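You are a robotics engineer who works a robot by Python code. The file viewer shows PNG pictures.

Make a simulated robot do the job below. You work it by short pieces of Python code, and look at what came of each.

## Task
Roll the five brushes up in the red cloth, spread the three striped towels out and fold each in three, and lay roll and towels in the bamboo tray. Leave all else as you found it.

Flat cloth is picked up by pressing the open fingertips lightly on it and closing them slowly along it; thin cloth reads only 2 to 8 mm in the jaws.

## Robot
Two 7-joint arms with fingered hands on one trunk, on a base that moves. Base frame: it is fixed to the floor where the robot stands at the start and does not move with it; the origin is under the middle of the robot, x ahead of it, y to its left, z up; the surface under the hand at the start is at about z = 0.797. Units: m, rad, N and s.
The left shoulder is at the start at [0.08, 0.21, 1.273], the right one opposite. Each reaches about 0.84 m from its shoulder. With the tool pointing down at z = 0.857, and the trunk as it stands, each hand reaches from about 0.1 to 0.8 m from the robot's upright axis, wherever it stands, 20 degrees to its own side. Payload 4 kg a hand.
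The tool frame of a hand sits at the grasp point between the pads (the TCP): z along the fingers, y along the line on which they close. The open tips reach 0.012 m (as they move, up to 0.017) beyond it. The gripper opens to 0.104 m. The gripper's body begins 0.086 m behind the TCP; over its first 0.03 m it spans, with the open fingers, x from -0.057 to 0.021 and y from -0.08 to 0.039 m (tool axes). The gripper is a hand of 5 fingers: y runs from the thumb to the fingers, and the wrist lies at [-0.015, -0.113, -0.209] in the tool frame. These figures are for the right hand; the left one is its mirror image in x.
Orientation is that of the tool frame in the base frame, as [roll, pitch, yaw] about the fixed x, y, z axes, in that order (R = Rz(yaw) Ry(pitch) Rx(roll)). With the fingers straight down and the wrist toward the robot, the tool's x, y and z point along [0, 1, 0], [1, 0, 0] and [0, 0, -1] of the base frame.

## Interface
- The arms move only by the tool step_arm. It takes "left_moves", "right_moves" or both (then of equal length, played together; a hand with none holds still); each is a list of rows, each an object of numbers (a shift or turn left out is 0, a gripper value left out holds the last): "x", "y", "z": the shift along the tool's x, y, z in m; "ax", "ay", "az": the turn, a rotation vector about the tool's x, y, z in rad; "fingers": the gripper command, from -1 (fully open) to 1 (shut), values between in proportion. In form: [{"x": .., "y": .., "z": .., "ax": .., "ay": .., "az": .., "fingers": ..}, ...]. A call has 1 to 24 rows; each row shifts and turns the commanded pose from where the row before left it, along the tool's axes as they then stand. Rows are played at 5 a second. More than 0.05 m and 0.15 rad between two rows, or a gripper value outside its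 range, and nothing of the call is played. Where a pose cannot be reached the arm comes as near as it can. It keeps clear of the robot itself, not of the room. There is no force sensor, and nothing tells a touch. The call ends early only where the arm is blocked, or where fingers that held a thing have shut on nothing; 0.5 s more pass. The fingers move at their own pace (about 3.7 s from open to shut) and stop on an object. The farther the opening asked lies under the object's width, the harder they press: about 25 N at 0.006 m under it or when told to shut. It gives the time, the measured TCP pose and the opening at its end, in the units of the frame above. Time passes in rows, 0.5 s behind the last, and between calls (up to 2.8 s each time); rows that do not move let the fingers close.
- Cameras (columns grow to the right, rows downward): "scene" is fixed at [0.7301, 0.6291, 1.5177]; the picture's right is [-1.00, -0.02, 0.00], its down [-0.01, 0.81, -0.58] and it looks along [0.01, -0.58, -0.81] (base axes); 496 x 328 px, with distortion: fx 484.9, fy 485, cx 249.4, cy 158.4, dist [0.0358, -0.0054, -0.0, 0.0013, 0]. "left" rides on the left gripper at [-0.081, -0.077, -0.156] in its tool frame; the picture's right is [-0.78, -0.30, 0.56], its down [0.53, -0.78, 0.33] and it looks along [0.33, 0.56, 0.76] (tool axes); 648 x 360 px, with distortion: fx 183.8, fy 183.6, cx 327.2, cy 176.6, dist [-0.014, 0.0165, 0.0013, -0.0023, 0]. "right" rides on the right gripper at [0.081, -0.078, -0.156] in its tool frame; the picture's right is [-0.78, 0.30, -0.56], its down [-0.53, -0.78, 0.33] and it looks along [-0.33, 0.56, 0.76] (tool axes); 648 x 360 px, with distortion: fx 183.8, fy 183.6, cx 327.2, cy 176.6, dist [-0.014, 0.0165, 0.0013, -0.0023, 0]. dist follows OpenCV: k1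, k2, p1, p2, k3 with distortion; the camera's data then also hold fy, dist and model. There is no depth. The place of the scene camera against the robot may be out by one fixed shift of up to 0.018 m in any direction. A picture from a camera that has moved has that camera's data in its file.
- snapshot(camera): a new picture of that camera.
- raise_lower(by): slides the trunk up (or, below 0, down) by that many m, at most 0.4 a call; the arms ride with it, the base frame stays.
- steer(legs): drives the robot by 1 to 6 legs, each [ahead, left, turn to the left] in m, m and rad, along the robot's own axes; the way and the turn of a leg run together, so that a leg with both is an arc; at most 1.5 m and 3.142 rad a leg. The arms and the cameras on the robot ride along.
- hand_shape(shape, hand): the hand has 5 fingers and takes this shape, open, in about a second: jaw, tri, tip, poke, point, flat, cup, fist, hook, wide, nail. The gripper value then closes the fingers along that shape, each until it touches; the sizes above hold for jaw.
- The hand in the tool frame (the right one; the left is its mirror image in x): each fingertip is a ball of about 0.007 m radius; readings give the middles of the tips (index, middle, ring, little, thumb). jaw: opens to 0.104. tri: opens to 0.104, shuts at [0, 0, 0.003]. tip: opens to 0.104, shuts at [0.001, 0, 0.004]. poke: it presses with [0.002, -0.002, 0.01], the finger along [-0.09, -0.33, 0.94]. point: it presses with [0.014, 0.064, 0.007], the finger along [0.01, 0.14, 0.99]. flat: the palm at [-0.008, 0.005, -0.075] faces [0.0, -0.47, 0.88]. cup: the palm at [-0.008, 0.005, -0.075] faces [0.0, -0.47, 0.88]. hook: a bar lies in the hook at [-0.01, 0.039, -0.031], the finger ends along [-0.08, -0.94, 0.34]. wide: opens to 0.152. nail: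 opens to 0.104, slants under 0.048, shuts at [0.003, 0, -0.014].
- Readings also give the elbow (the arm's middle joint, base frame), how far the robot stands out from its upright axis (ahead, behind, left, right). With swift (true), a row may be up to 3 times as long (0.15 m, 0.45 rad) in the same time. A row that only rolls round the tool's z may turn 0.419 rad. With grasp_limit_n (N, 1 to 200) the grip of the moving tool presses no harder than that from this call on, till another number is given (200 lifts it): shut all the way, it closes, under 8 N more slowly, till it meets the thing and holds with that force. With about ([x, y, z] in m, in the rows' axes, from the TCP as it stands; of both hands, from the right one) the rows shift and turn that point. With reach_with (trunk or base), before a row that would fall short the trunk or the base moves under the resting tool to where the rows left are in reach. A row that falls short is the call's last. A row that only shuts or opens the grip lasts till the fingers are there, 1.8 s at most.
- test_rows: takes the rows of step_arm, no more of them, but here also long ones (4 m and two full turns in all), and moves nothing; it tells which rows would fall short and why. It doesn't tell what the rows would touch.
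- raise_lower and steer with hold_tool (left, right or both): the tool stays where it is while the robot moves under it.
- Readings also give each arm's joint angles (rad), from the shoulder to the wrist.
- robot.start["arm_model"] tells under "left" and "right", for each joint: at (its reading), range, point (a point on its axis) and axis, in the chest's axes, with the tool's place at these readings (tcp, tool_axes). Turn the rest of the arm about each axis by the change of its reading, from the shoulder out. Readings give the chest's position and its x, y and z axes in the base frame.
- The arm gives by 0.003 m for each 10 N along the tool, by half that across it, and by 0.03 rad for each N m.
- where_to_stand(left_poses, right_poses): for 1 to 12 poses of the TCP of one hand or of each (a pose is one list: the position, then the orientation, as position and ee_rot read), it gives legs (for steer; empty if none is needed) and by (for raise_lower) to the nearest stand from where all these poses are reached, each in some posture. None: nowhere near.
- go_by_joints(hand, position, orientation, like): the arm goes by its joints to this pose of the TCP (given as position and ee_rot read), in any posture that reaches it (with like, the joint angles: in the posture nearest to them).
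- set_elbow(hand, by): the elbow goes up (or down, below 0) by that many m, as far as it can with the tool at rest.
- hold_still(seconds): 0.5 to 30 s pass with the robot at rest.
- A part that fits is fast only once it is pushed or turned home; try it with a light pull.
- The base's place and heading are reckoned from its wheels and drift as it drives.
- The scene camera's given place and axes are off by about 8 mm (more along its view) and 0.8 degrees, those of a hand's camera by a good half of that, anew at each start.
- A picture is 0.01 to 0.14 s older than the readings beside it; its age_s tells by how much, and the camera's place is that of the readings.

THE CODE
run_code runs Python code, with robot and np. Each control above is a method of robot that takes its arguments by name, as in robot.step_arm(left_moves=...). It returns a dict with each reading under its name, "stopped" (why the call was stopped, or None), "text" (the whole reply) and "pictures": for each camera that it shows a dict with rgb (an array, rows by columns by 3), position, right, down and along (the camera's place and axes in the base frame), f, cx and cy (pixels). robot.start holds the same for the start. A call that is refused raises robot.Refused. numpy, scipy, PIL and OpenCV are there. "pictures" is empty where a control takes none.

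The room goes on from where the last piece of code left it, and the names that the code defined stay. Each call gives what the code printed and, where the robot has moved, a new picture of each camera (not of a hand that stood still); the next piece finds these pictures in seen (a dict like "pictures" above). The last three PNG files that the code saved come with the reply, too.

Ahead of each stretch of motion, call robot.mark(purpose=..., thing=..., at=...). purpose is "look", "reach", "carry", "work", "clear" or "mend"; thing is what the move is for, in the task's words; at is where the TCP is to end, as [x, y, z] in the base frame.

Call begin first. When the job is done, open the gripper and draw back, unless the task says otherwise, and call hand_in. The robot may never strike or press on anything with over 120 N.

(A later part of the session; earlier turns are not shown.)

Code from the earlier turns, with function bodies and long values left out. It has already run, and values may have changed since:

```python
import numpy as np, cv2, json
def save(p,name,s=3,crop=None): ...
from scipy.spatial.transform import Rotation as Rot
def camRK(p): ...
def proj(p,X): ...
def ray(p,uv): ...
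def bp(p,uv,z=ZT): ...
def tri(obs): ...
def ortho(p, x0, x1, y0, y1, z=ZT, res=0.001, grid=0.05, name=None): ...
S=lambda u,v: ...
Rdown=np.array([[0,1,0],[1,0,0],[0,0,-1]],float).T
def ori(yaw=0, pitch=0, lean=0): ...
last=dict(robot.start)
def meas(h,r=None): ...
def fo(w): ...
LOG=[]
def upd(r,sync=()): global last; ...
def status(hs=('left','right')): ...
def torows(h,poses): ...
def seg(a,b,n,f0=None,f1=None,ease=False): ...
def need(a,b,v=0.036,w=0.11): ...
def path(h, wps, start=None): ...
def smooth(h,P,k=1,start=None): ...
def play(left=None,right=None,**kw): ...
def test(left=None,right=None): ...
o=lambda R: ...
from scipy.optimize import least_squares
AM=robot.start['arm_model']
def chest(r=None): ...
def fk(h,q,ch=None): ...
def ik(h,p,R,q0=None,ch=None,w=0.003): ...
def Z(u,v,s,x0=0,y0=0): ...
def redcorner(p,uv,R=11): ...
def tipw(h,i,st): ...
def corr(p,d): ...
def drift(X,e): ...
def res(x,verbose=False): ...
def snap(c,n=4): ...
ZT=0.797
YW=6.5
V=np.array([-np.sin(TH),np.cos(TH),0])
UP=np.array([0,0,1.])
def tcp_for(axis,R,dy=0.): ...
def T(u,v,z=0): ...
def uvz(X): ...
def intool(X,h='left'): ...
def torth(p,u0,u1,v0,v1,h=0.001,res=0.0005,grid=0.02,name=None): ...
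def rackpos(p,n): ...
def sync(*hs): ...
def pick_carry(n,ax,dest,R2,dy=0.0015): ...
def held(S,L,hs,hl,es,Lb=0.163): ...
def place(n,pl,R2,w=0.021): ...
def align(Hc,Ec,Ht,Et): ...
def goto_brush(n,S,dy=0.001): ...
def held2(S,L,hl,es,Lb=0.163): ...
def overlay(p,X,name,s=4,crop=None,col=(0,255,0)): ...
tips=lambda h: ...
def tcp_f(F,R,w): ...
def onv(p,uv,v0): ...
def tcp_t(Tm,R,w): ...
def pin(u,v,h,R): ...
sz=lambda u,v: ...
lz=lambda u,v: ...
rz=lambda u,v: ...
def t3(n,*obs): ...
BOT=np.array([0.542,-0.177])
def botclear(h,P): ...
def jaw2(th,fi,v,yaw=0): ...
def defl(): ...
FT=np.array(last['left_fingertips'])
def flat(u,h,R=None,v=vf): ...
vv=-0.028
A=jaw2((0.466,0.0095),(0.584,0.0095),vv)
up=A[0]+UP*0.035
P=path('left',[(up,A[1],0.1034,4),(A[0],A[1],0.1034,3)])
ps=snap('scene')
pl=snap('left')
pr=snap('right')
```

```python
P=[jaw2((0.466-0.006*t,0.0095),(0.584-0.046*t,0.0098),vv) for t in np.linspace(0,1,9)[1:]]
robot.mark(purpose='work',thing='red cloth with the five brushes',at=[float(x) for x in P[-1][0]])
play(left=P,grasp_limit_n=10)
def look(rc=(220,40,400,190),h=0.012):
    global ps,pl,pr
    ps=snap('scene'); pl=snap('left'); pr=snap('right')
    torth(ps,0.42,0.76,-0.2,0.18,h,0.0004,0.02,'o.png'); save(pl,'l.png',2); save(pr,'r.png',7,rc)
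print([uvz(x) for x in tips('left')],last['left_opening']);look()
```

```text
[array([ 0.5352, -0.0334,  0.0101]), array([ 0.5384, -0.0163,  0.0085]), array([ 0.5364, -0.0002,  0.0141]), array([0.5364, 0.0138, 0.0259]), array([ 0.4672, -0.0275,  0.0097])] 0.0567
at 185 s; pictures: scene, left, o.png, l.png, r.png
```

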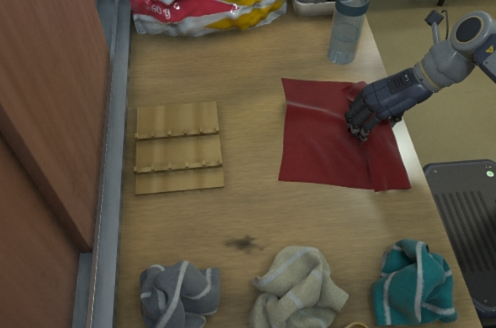

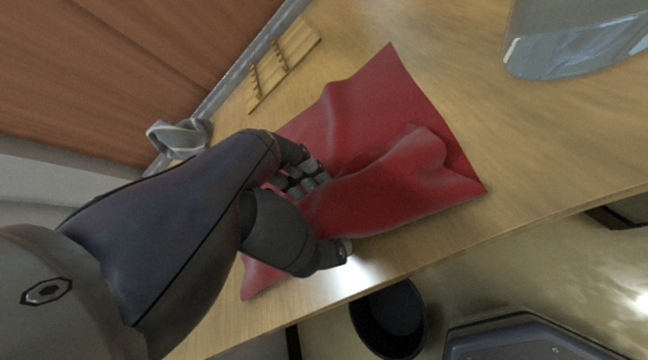

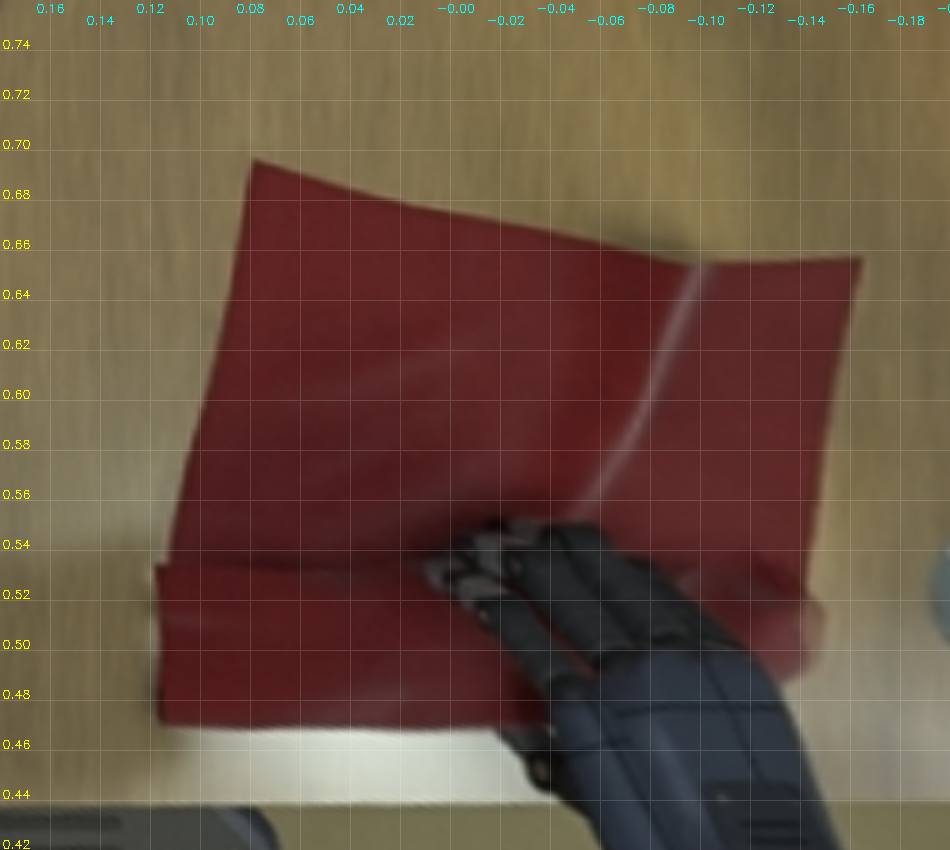

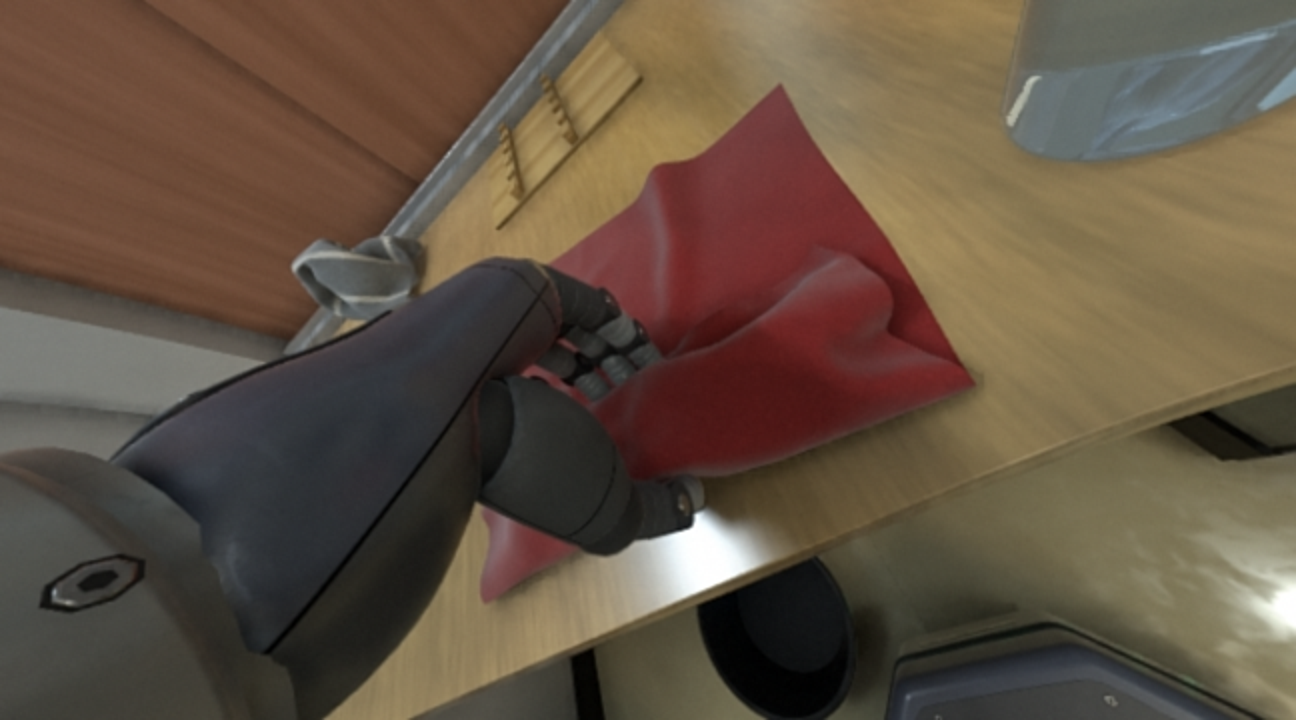

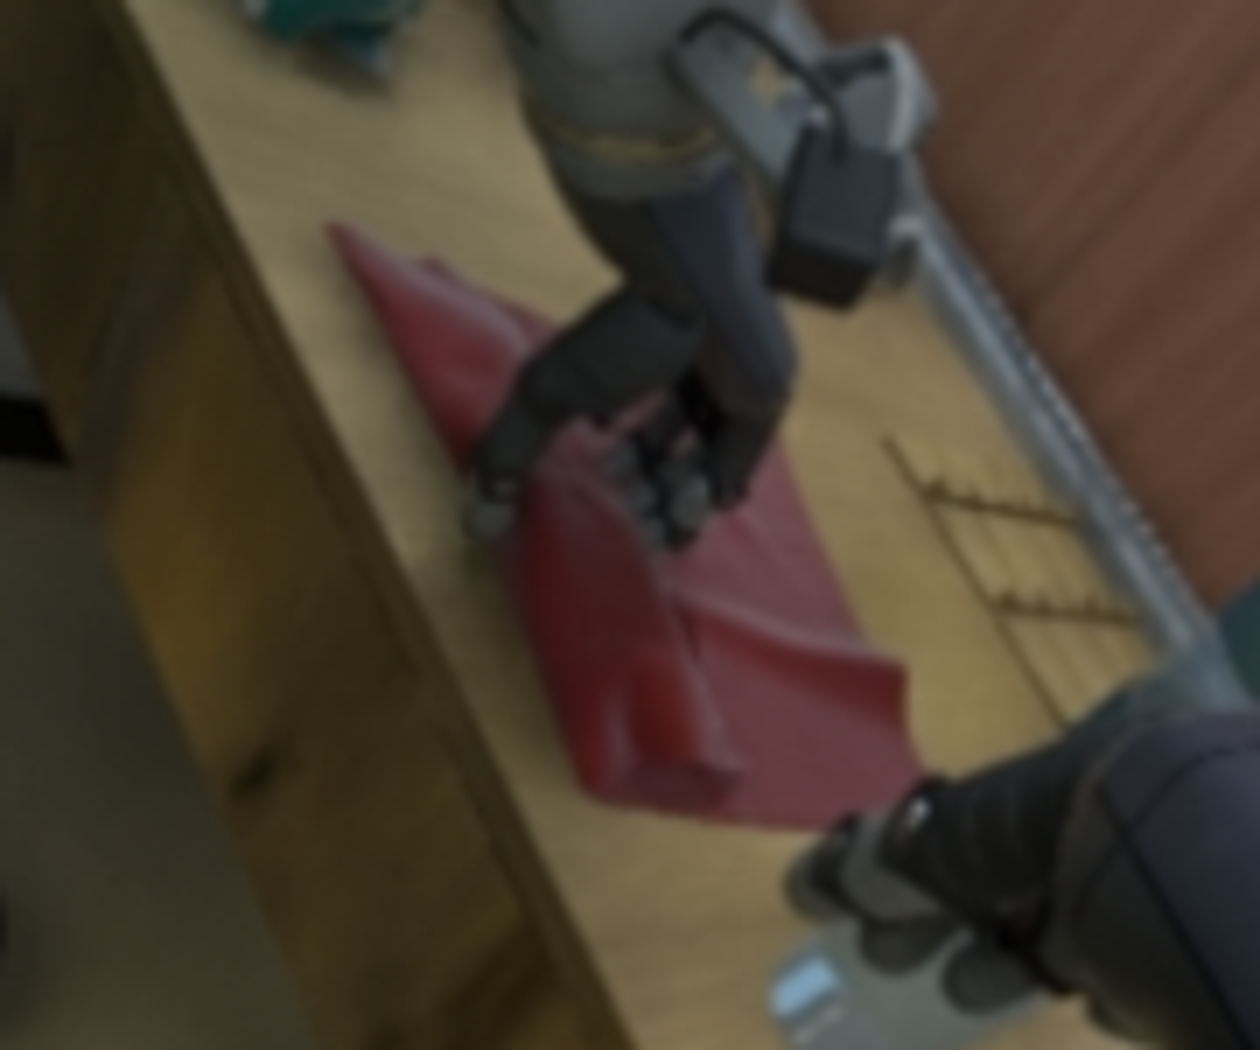

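```python
P=[jaw2((0.460-0.026*min(1,t*1.6),0.0095+0.005*min(1,t*3)),(0.538-0.021*t,0.0098+0.001*min(1,t*3)),vv) for t in np.linspace(0,1,8)[1:]]
robot.mark(purpose='work',thing='red cloth with the five brushes',at=[float(x) for x in P[-1][0]])
play(left=P)
print([uvz(x) for x in tips('left')],last['left_opening']);look()
```

```text
[array([ 0.5163, -0.0333,  0.0108]), array([ 0.5171, -0.0169,  0.0108]), array([0.5139, 0.0007, 0.0148]), array([0.5128, 0.0142, 0.0261]), array([ 0.4386, -0.0276,  0.0147])] 0.0645
at 188 s; pictures: scene, left, o.png, l.png, r.png
```

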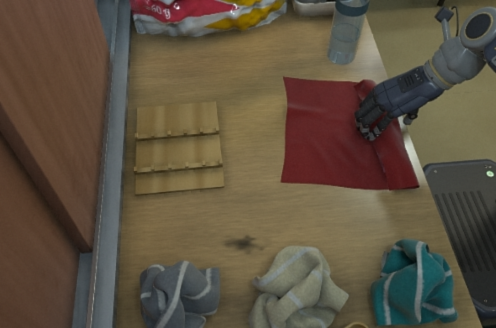

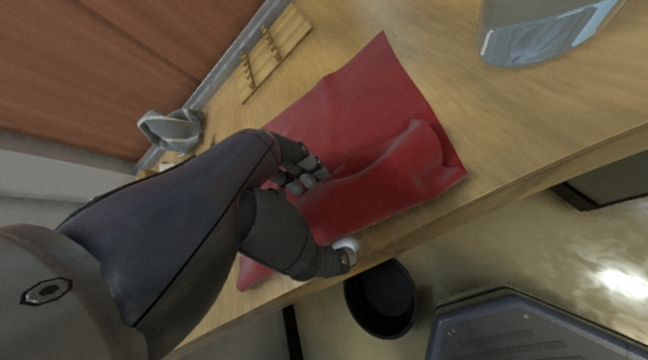

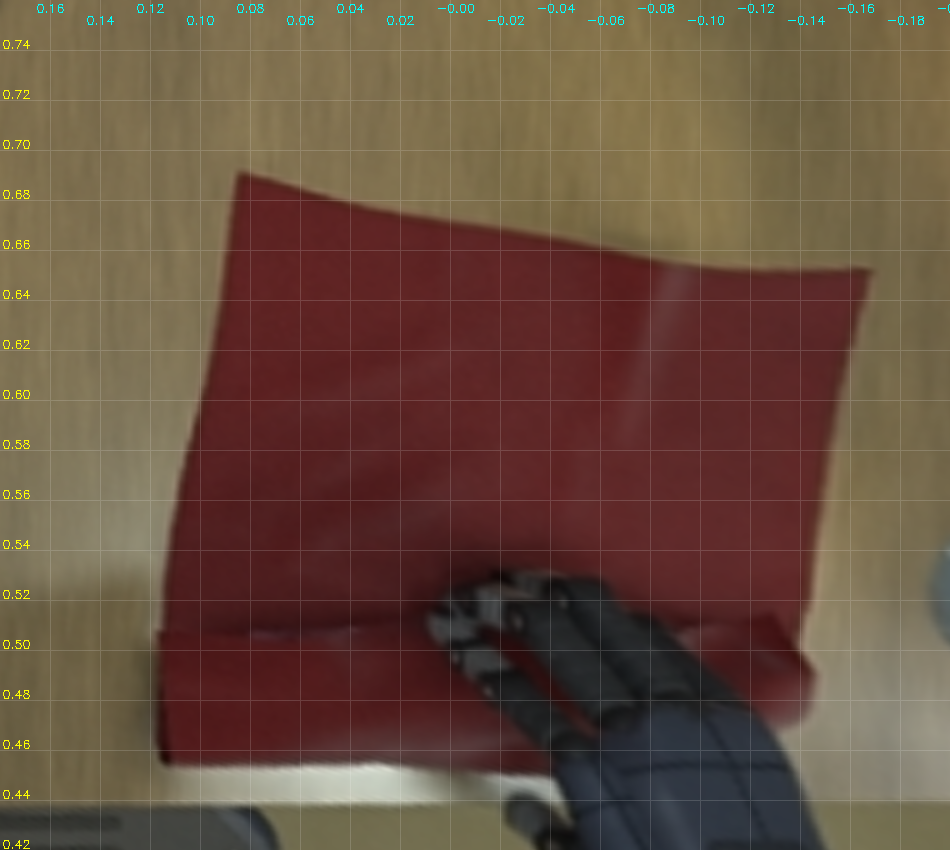

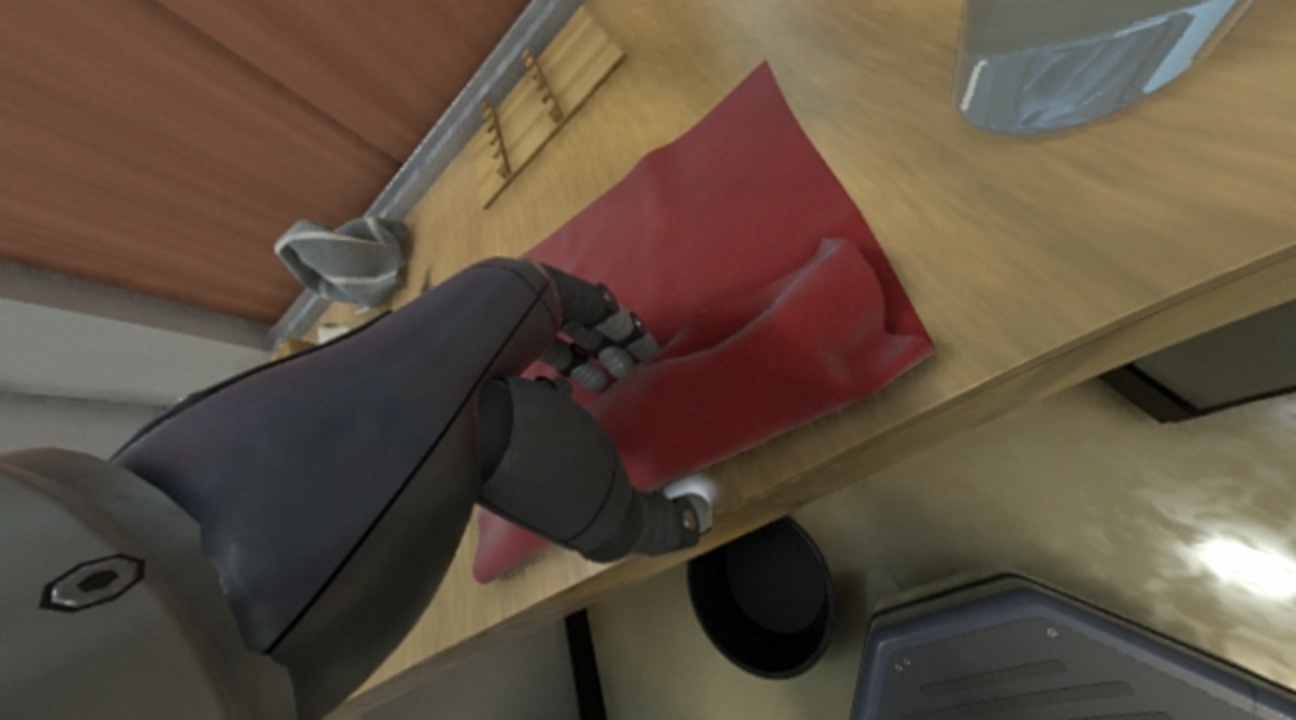

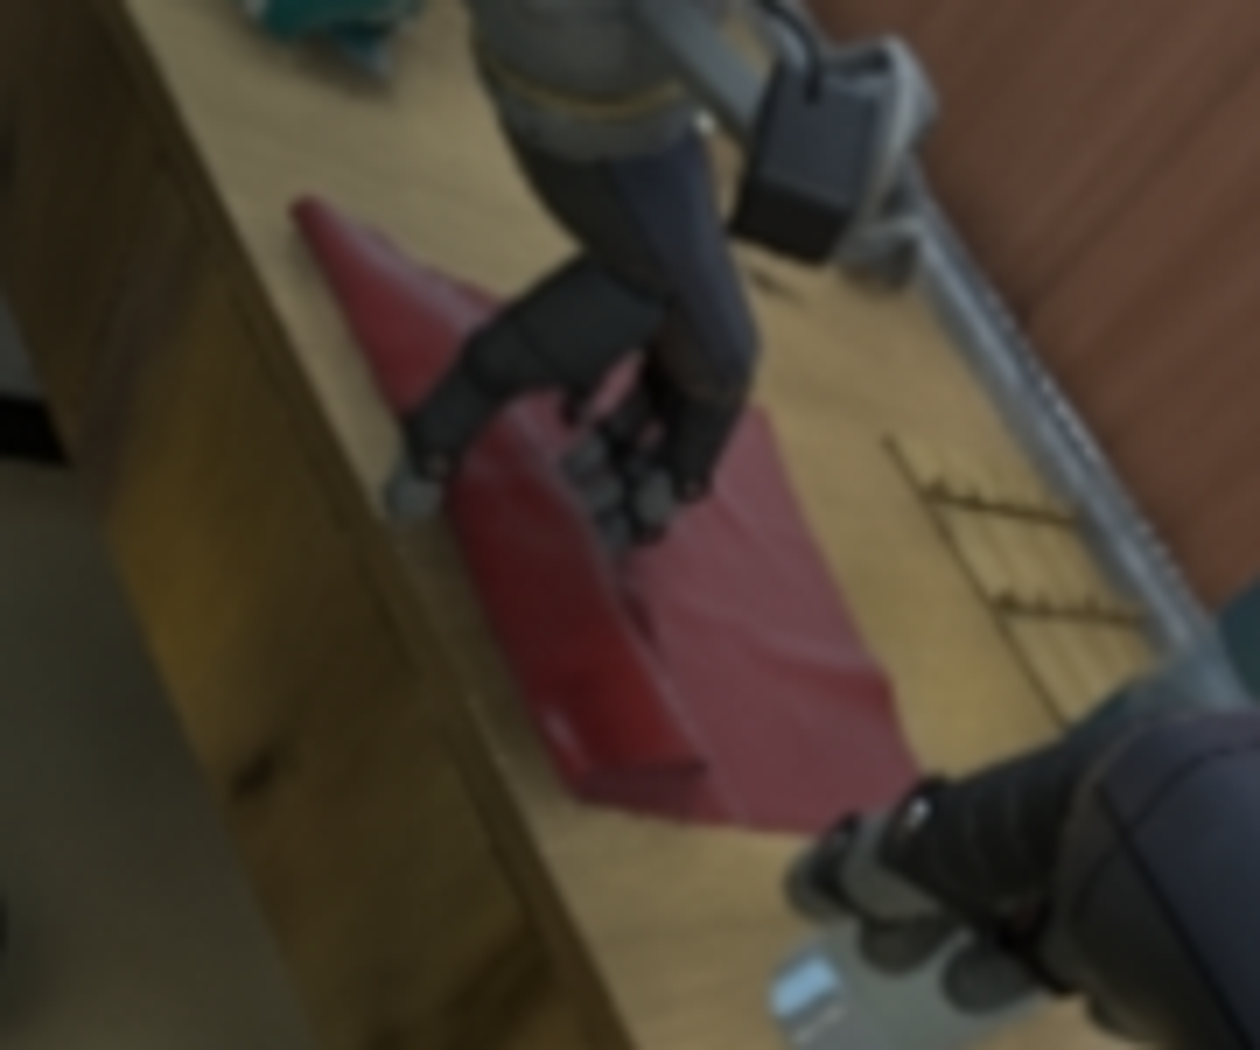

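```python
a=jaw2((0.432,0.020),(0.526,0.020),vv)
R1=ori(YW,18)
P=[jaw2((0.433,0.0155),(0.523,0.012),vv),a]
P+=path('left',[(a[0]+UP*0.03,ori(YW,5),None,1),(flat(0.49,0.10,R1),R1,None,3)],start=a[:2])
robot.mark(purpose='work',thing='red cloth with the five brushes',at=[float(x) for x in flat(0.555,0.019)])
Rs=ori(YW,26)
P2=path('left',[(flat(0.463,0.045,Rs),Rs,None,3),(flat(0.464,0.026,Rs),Rs,None,2),(flat(0.470,0.0195,Rs),Rs,None,2),(flat(0.55,0.019,Rs),Rs,None,10)],start=P[-1][:2])
test(left=P+P2)
play(left=P)
upd(robot.hand_shape(shape='flat',hand='left'))
play(left=P2[:5])
print([uvz(x) for x in tips('left')],last['left_opening'],defl());look()
```

```text
every row is in reach
left fingertips at the last pose, as now bent (base frame): [[0.503, 0.023, 0.767], [0.501, 0.04, 0.767], [0.498, 0.057, 0.771], [0.489, 0.07, 0.78], [0.428, 0.021, 0.731]]
[array([ 0.4532, -0.0393,  0.0267]), array([ 0.4643, -0.0168,  0.025 ]), array([0.4547, 0.0048, 0.0271]), array([0.4299, 0.0268, 0.0282]), array([ 0.4067, -0.0687,  0.0294])] 0.096 (array([-0.3, -1.1,  0.9, -0.5,  0.6]), array([ 0.3,  0.2, -0.2]))
at 192 s; pictures: scene, left, o.png, l.png, r.png
```

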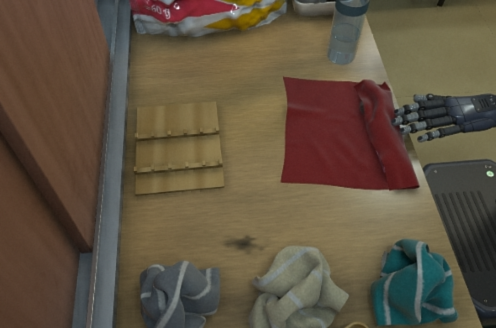

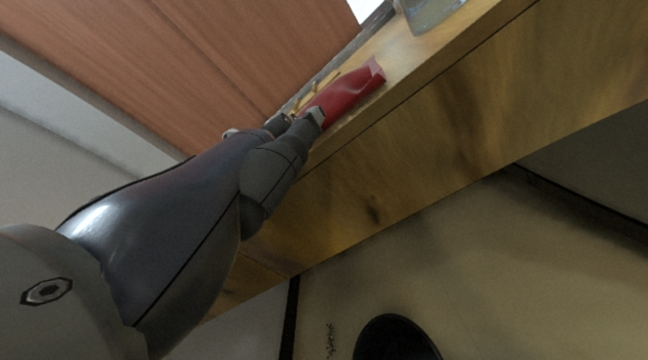

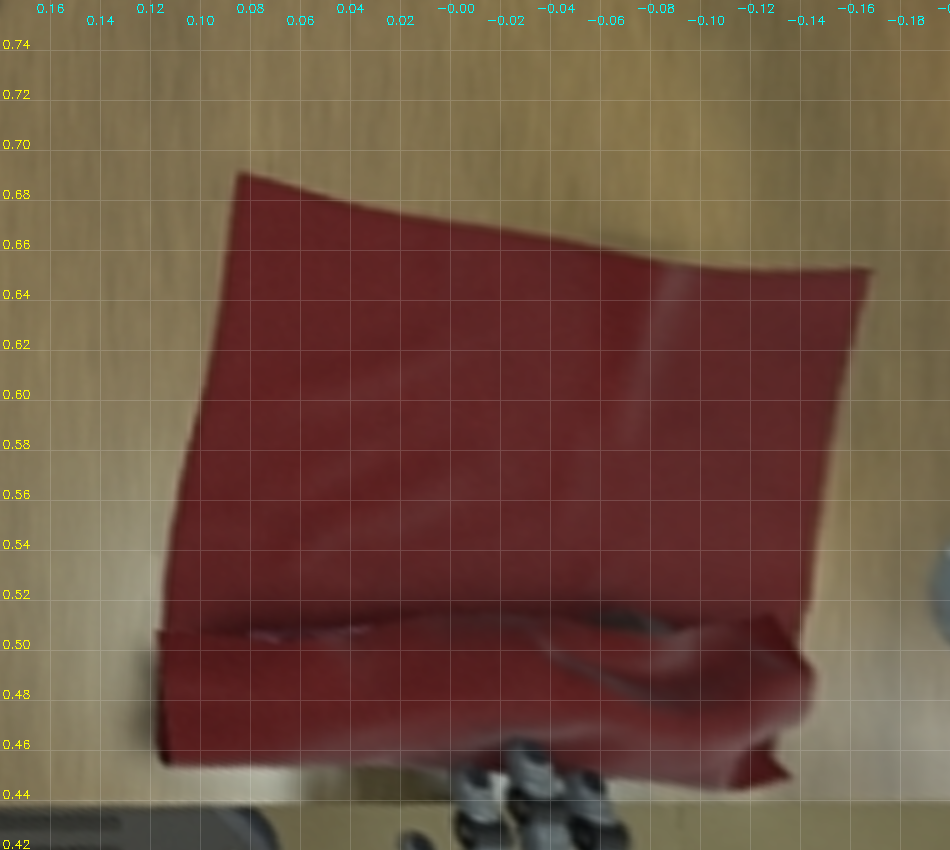

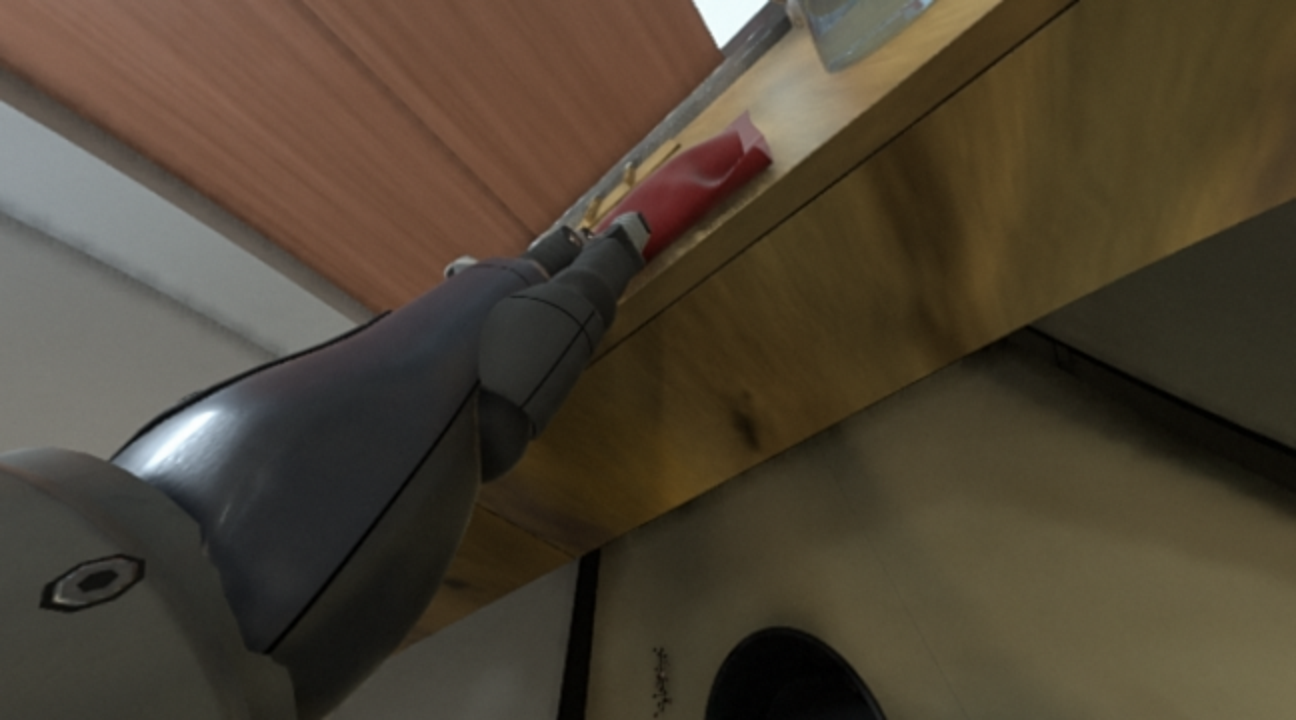

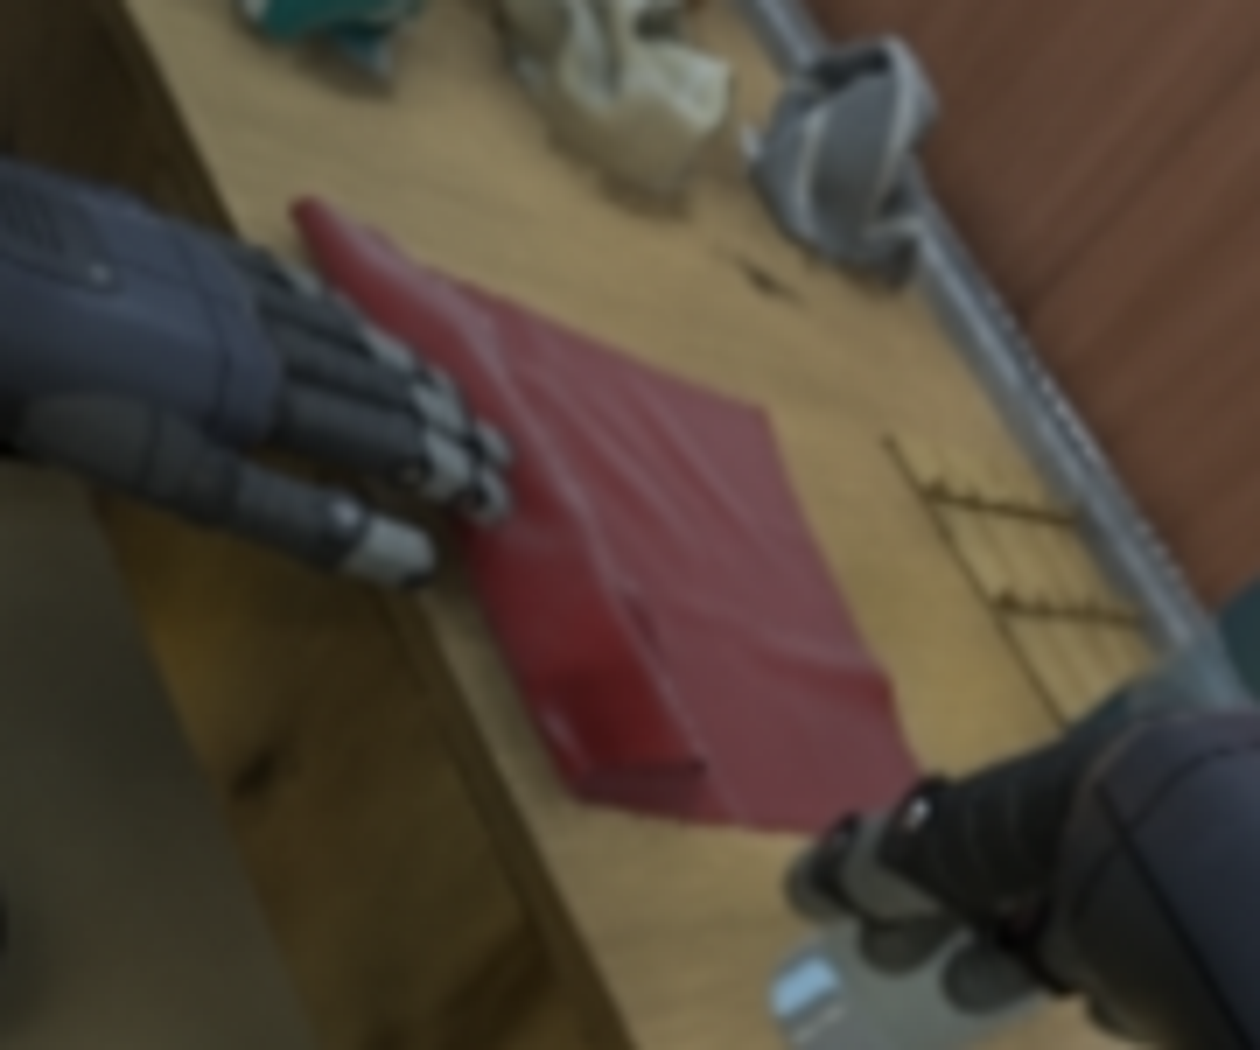

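```python
ps=snap('scene',8);save(ps,'s.png',9,(330,65,440,200))
```

```text
at 192 s; pictures: s.png
```

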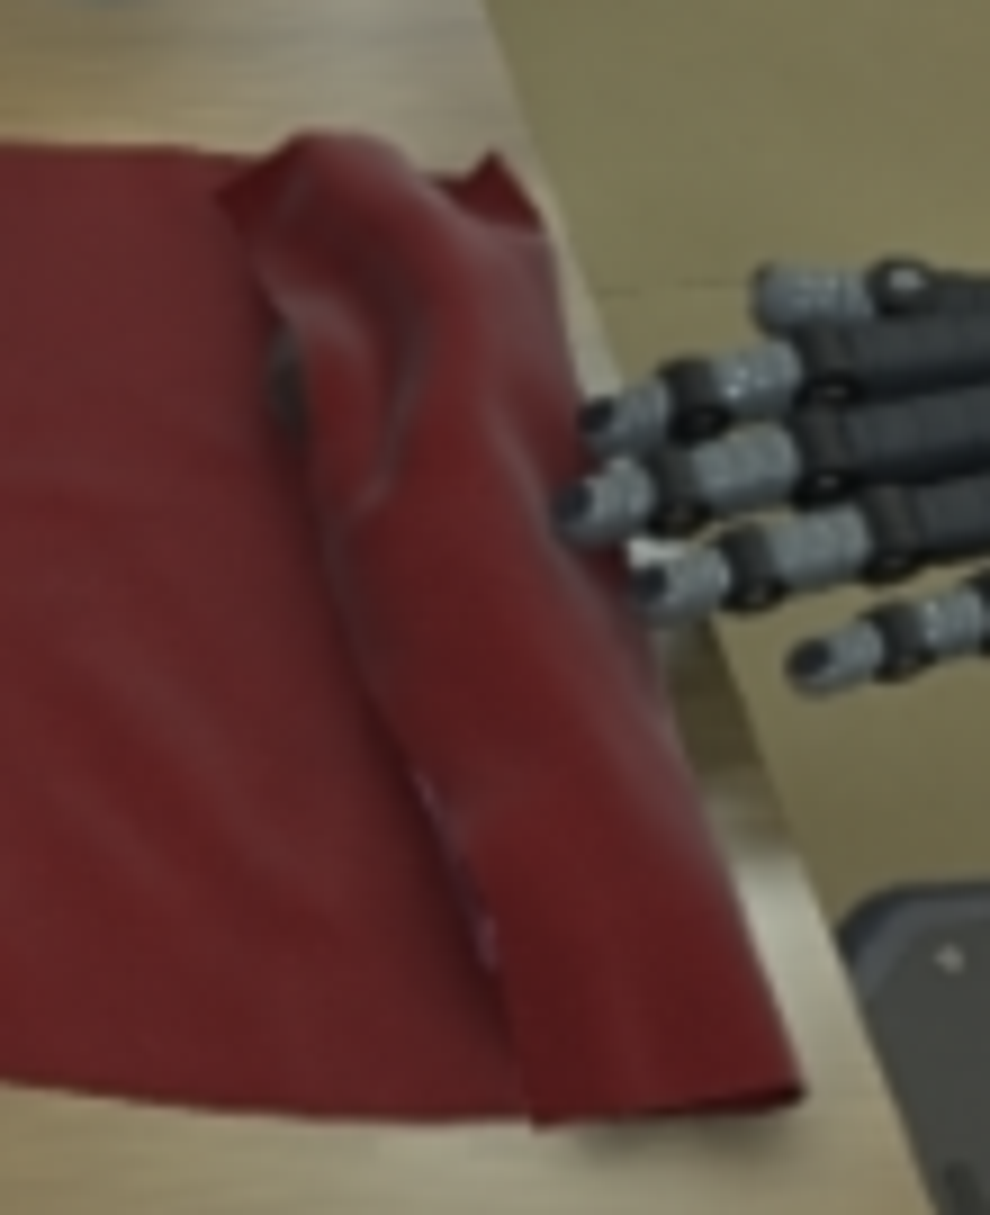

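```python
play(left=P2[5:12])
print([uvz(x) for x in tips('left')],defl())
def look2():
    global ps,pr
    ps=snap('scene',6); pr=snap('right')
    torth(ps,0.42,0.76,-0.2,0.18,0.012,0.0004,0.02,'o.png'); save(pr,'r.png',6,(220,40,400,190))
look2();save(ps,'s.png',7,(280,65,440,200))
```

```text
[array([ 0.4987, -0.0389,  0.0204]), array([ 0.5113, -0.0169,  0.0232]), array([0.5008, 0.0047, 0.0219]), array([0.4761, 0.0267, 0.0228]), array([ 0.4529, -0.0688,  0.0239])] (array([-1.4,  2.2,  0.9, -0.5,  0.6]), array([0.8, 0.2, 0.9]))
at 195 s; pictures: scene, left, o.png, r.png, s.png
```

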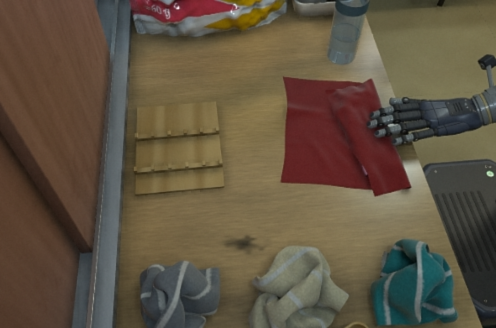

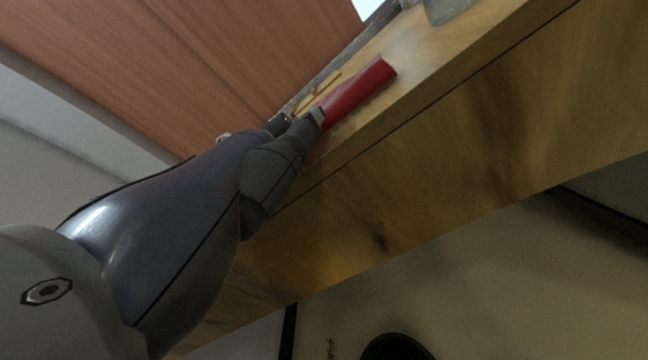

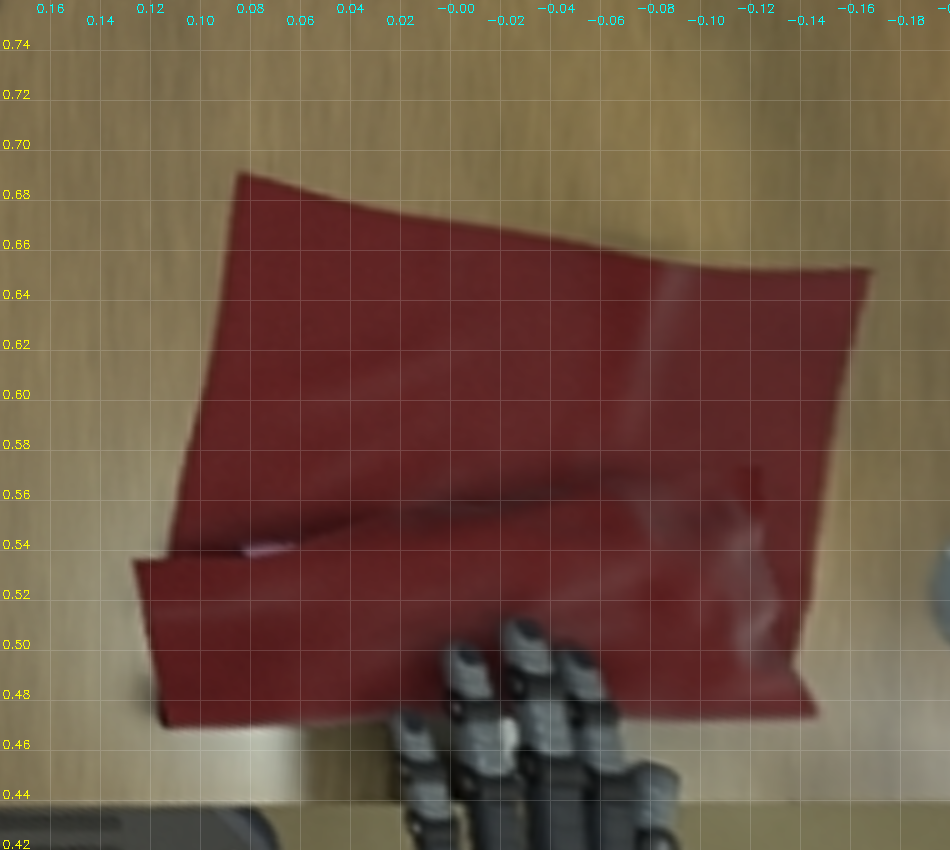

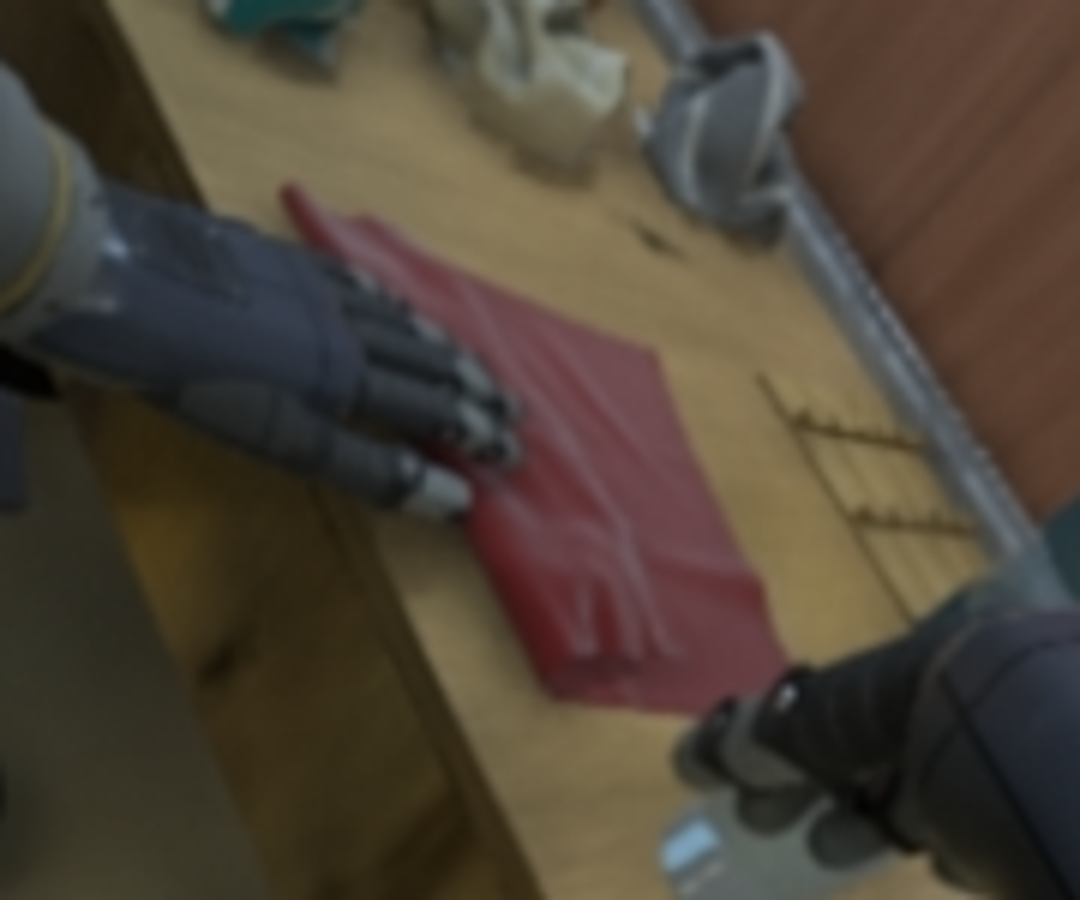

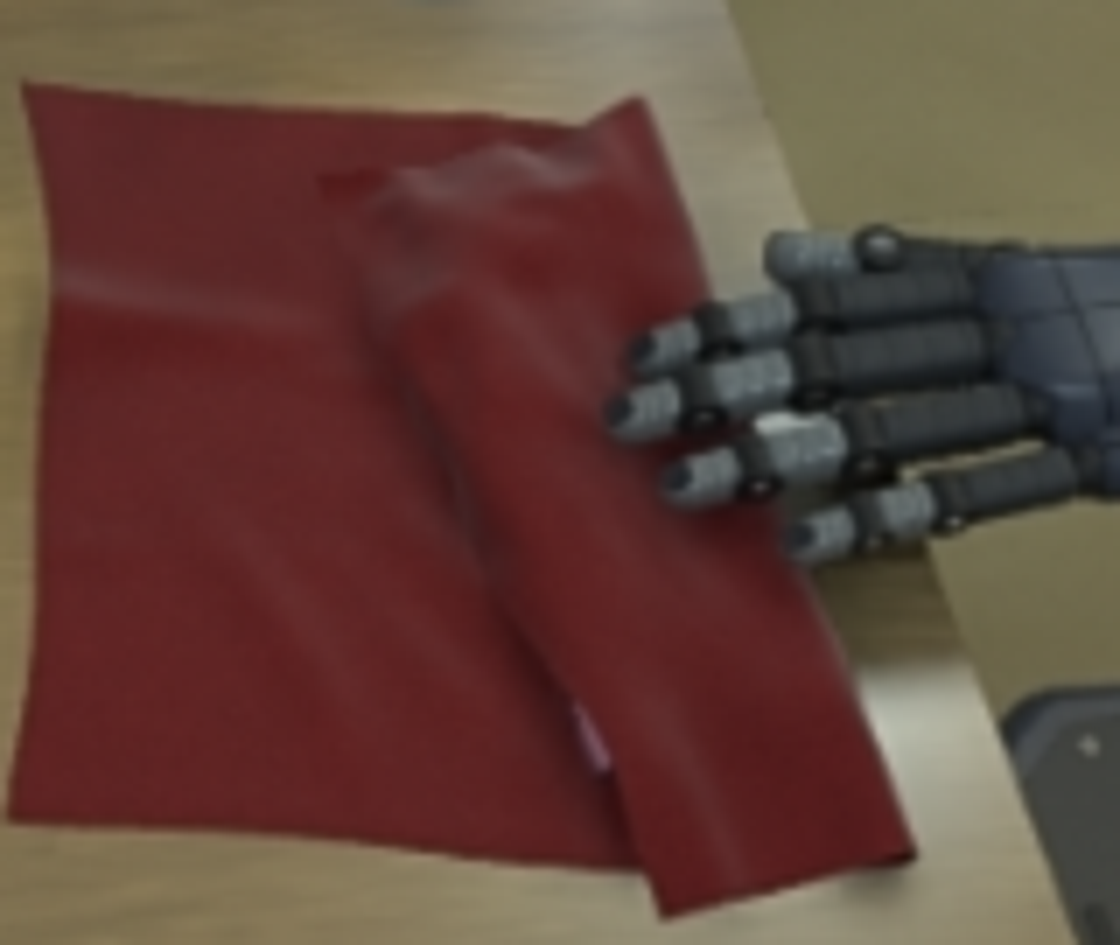

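```python
print(robot.start['arm_model']['right'])
print(BOT)
pr_=None
for st,pics in LOG:
    p,R=meas('right',st)
    if pr_ is None or np.linalg.norm(p-pr_)>0.01:
        print(round(st['clock']),'R',uvz(p),Rot.from_matrix(R@Rdown.T).as_euler('ZYX',degrees=True).round(0),'el',uvz(np.array(st['right_elbow'])),'chest',uvz(np.array(st['chest position'])),st['right_joint angles'])
    pr_=p
pr_=None
for st,pics in LOG:
    p,R=meas('left',st)
    if pr_ is None or np.linalg.norm(p-pr_)>0.03:
        print(round(st['clock']),'L',uvz(p),Rot.from_matrix(R@Rdown.T).as_euler('ZYX',degrees=True).round(0),'el',uvz(np.array(st['left_elbow'])),'chest',uvz(np.array(st['chest position'])),st['left_joint angles'])
        pr_=p
```

```text
{'at': [-0.06213, 0.3557, -0.44174, 1.77954, -0.15795, -1.53118, 0.48538], 'range': [[-1.8675, 1.8675], [-1.15192, 2.16421], [-2.56563, 2.56563], [0.03491, 2.56563], [-2.86234, 2.86234], [-2.00713, 2.00713], [-3.00197, 3.00197]], 'point': [[0.0774, -0.2111, 0.0701], [0.0776, -0.2111, 0.0001], [0.109, -0.209, -0.0842], [0.166, -0.2139, -0.2873], [0.2257, -0.1718, -0.2219], [0.3743, -0.0772, -0.1191], [0.4167, -0.0772, -0.1748]], 'axis': [[0.0019, 0.0008, -1.0], [0.062, -0.9981, -0.0007], [0.3494, 0.0224, -0.9367], [0.4558, -0.8775, 0.149], [0.7285, 0.464, 0.504], [0.3697, -0.8857, 0.281], [0.6051, 0.0, -0.7962]], 'slides': [False, False, False, False, False, False, False], 'tcp': [0.4887, -0.0621, -0.3278], 'tool_axes': [[0.002, 1.0, 0.0015], [1.0, -0.002, 0.0041], [0.0041, 0.0015, -1.0]]}
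[ 0.542 -0.177]
at 195 s; pictures: none, as the robot has not moved
```

```python
status()
def armclear(h,pts,p,R):
    m=9
    for a,b,rad in((pts[1],pts[3],0.055),(pts[3],pts[5],0.045),(pts[5],p+R@np.array([0,-0.04,-0.11]),0.04)):
        for t in np.linspace(0,1,25):
            X=a+(b-a)*t;hh=X[2]-ZT
            m=min(m,np.hypot(max(0,np.linalg.norm(X[:2]-BOT)-0.033),max(0,hh-0.275))-rad)
    return m
def postures(h,p,R,ch=None,n=9):
    lo,hi=np.array(AM[h]['range']).T;out=[]
    c=(ch or chest())[0]
    for hz in np.linspace(-0.3,0.1,n):
        q0=np.array(AM[h]['at'],float)
        def f(q):
            a,A,pts=fk(h,q,ch);sg=1 if h=='left' else -1
            return np.r_[a-p,0.3*Rot.from_matrix(R.T@A).as_rotvec(),0.03*(pts[3][2]-c[2]-hz),0.0005*(q-q0),0.03*min(0,sg*(pts[3]-0.5*(pts[1]+pts[5]))@V+0.02)]
        s=least_squares(f,np.clip(q0,lo+.04,hi-.04),bounds=(lo+.03,hi-.03));a,A,pts=fk(h,s.x,ch)
        out.append((s.x,np.linalg.norm(a-p),Rot.from_matrix(R.T@A).magnitude(),pts))
    return out
for (u,v,yw) in [(0.64,-0.11,0),(0.64,-0.11,-20),(0.64,-0.02,0),(0.55,-0.11,0)]:
    p,R=T(u,v,0.008),ori(YW+yw,0);print(u,v,yw,botclear('right',[(p,R,0)]))
    for q,e,er,pts in postures('right',p,R): print('  ',q.round(2),round(e,4),round(er,3),uvz(pts[3]).round(3),round(armclear('right',pts,p,R),3))
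```

```text
left p [0.4243 0.0203 0.7533] err mm [0.8 0.2 0.9] rot [-0.5  0.1  0.1] open 0.096 elbow [0.33, 0.266, 1.017] q [0.218, 0.986, -2.354, 1.775, -0.22, -1.71, 2.204]
right p [ 0.3498 -0.2493  0.9307] err mm [-0.2  0.7  0.7] rot [ 0.1 -0.1  0.1] open 0.1038 elbow [0.087, -0.3, 0.879] q [-0.913, -0.25, 1.754, 2.386, 1.267, -1.937, -0.782]
t 193.8 stopped None chest [0.038, -0.0506, 1.1705]
0.64 -0.11 0 0.025
   [-0.28  0.61 -0.06  1.23 -0.18 -1.24  0.35] 0.0 0.0 [ 0.26  -0.222  0.116] 0.025
   [-0.06  0.64 -0.43  1.23 -0.04 -1.25  0.5 ] 0.0 0.0 [ 0.276 -0.263  0.123] 0.016
   [ 0.26  0.86 -1.1   1.23  0.29 -1.21  0.81] 0.0 0.0 [ 0.32  -0.338  0.17 ] -0.006
   [ 0.33  1.04 -1.42  1.23  0.49 -1.14  1.01] 0.0 0.0 [ 0.348 -0.367  0.22 ] -0.018
   [ 0.34  1.21 -1.66  1.23  0.66 -1.05  1.17] 0.0 0.0 [ 0.37  -0.376  0.27 ] -0.025
   [ 0.3   1.37 -1.88  1.23  0.8  -0.94  1.31] 0.0 0.0 [ 0.387 -0.371  0.319] -0.029
   [ 0.24  1.52 -2.1   1.23  0.95 -0.81  1.45] 0.0 0.0 [ 0.398 -0.351  0.368] -0.03
   [ 0.12  1.66 -2.37  1.23  1.11 -0.65  1.59] 0.0 0.0 [ 0.404 -0.314  0.416] -0.018
   [ 0.04  1.74 -2.54  1.23  1.2  -0.55  1.67] 0.0 0.0 [ 0.403 -0.286  0.439] -0.007
0.64 -0.11 -20 0.064
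   [-0.38  0.66 -0.05  1.15 -0.42 -1.35  0.77] 0.0 0.0 [ 0.268 -0.204  0.125] 0.056
   [-0.26  0.67 -0.26  1.15 -0.32 -1.37  0.84] 0.0 0.0 [ 0.278 -0.226  0.127] 0.05
   [ 0.11  0.86 -1.01  1.15  0.11 -1.4   1.16] 0.0 0.0 [ 0.328 -0.305  0.17 ] 0.017
   [ 0.2   1.05 -1.37  1.15  0.38 -1.35  1.35] 0.0 0.0 [ 0.359 -0.334  0.22 ] -0.001
   [ 0.21  1.21 -1.63  1.15  0.6  -1.28  1.5 ] 0.0 0.0 [ 0.382 -0.343  0.269] -0.011
   [ 0.18  1.37 -1.87  1.15  0.8  -1.17  1.63] 0.0 0.0 [ 0.397 -0.336  0.319] -0.016
   [ 0.11  1.52 -2.11  1.15  1.01 -1.04  1.74] 0.0 0.0 [ 0.407 -0.316  0.368] -0.011
   [-0.    1.66 -2.4   1.15  1.23 -0.88  1.84] 0.0 0.0 [ 0.408 -0.277  0.415] 0.01
   [-0.07  1.71 -2.54  1.15  1.34 -0.8   1.87] 0.0 0.0 [ 0.405 -0.256  0.432] 0.021
0.64 -0.02 0 0.114
   [-0.48  0.73 -0.04  1.04 -0.3  -1.21  0.55] 0.0 0.0 [ 0.275 -0.179  0.137] 0.093
   [-0.43  0.74 -0.13  1.04 -0.25 -1.22  0.58] 0.0 0.0 [ 0.281 -0.189  0.138] 0.089
   [-0.09  0.87 -0.87  1.04  0.14 -1.24  0.88] 0.0 0.0 [ 0.332 -0.259  0.17 ] 0.048
   [ 0.03  1.05 -1.29  1.04  0.43 -1.18  1.08] 0.0 0.0 [ 0.368 -0.29   0.22 ] 0.022
   [ 0.05  1.21 -1.59  1.04  0.65 -1.09  1.24] 0.0 0.0 [ 0.391 -0.298  0.269] 0.008
   [ 0.02  1.37 -1.86  1.04  0.86 -0.99  1.37] 0.0 0.0 [ 0.405 -0.291  0.318] 0.002
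   [-0.04  1.51 -2.13  1.04  1.07 -0.86  1.49] 0.0 0.0 [ 0.411 -0.269  0.367] 0.018
   [-0.16  1.65 -2.45  1.04  1.32 -0.69  1.58] 0.0 0.0 [ 0.406 -0.229  0.413] 0.048
   [-0.2   1.68 -2.54  1.04  1.39 -0.64  1.6 ] 0.0 0.0 [ 0.403 -0.217  0.422] 0.056
0.55 -0.11 0 0.025
   [-0.21  0.36 -0.24  1.61 -0.19 -1.37  0.45] 0.0 0.0 [ 0.197 -0.251  0.086] 0.053
   [ 0.39  0.59 -1.13  1.61  0.08 -1.39  0.81] 0.0 0.0 [ 0.253 -0.342  0.12 ] 0.053
   [ 0.49  0.84 -1.45  1.61  0.28 -1.35  1.06] 0.0 0.0 [ 0.296 -0.387  0.17 ] 0.047
   [ 0.5   1.03 -1.65  1.61  0.42 -1.28  1.25] 0.0 0.0 [ 0.328 -0.405  0.22 ] 0.039
   [ 0.47  1.2  -1.8   1.61  0.54 -1.2   1.41] 0.0 0.0 [ 0.354 -0.409  0.27 ] 0.032
   [ 0.42  1.37 -1.95  1.61  0.64 -1.11  1.57] 0.0 0.0 [ 0.374 -0.4    0.32 ] 0.027
   [ 0.34  1.52 -2.11  1.61  0.73 -1.    1.72] 0.0 0.0 [ 0.388 -0.38   0.369] 0.023
   [ 0.23  1.67 -2.3   1.61  0.81 -0.86  1.89] 0.0 0.0 [ 0.397 -0.345  0.418] 0.025
   [ 0.06  1.82 -2.54  1.61  0.88 -0.7   2.1 ] 0.0 0.0 [ 0.396 -0.294  0.463] 0.036
at 195 s; pictures: none, as the robot has not moved
```

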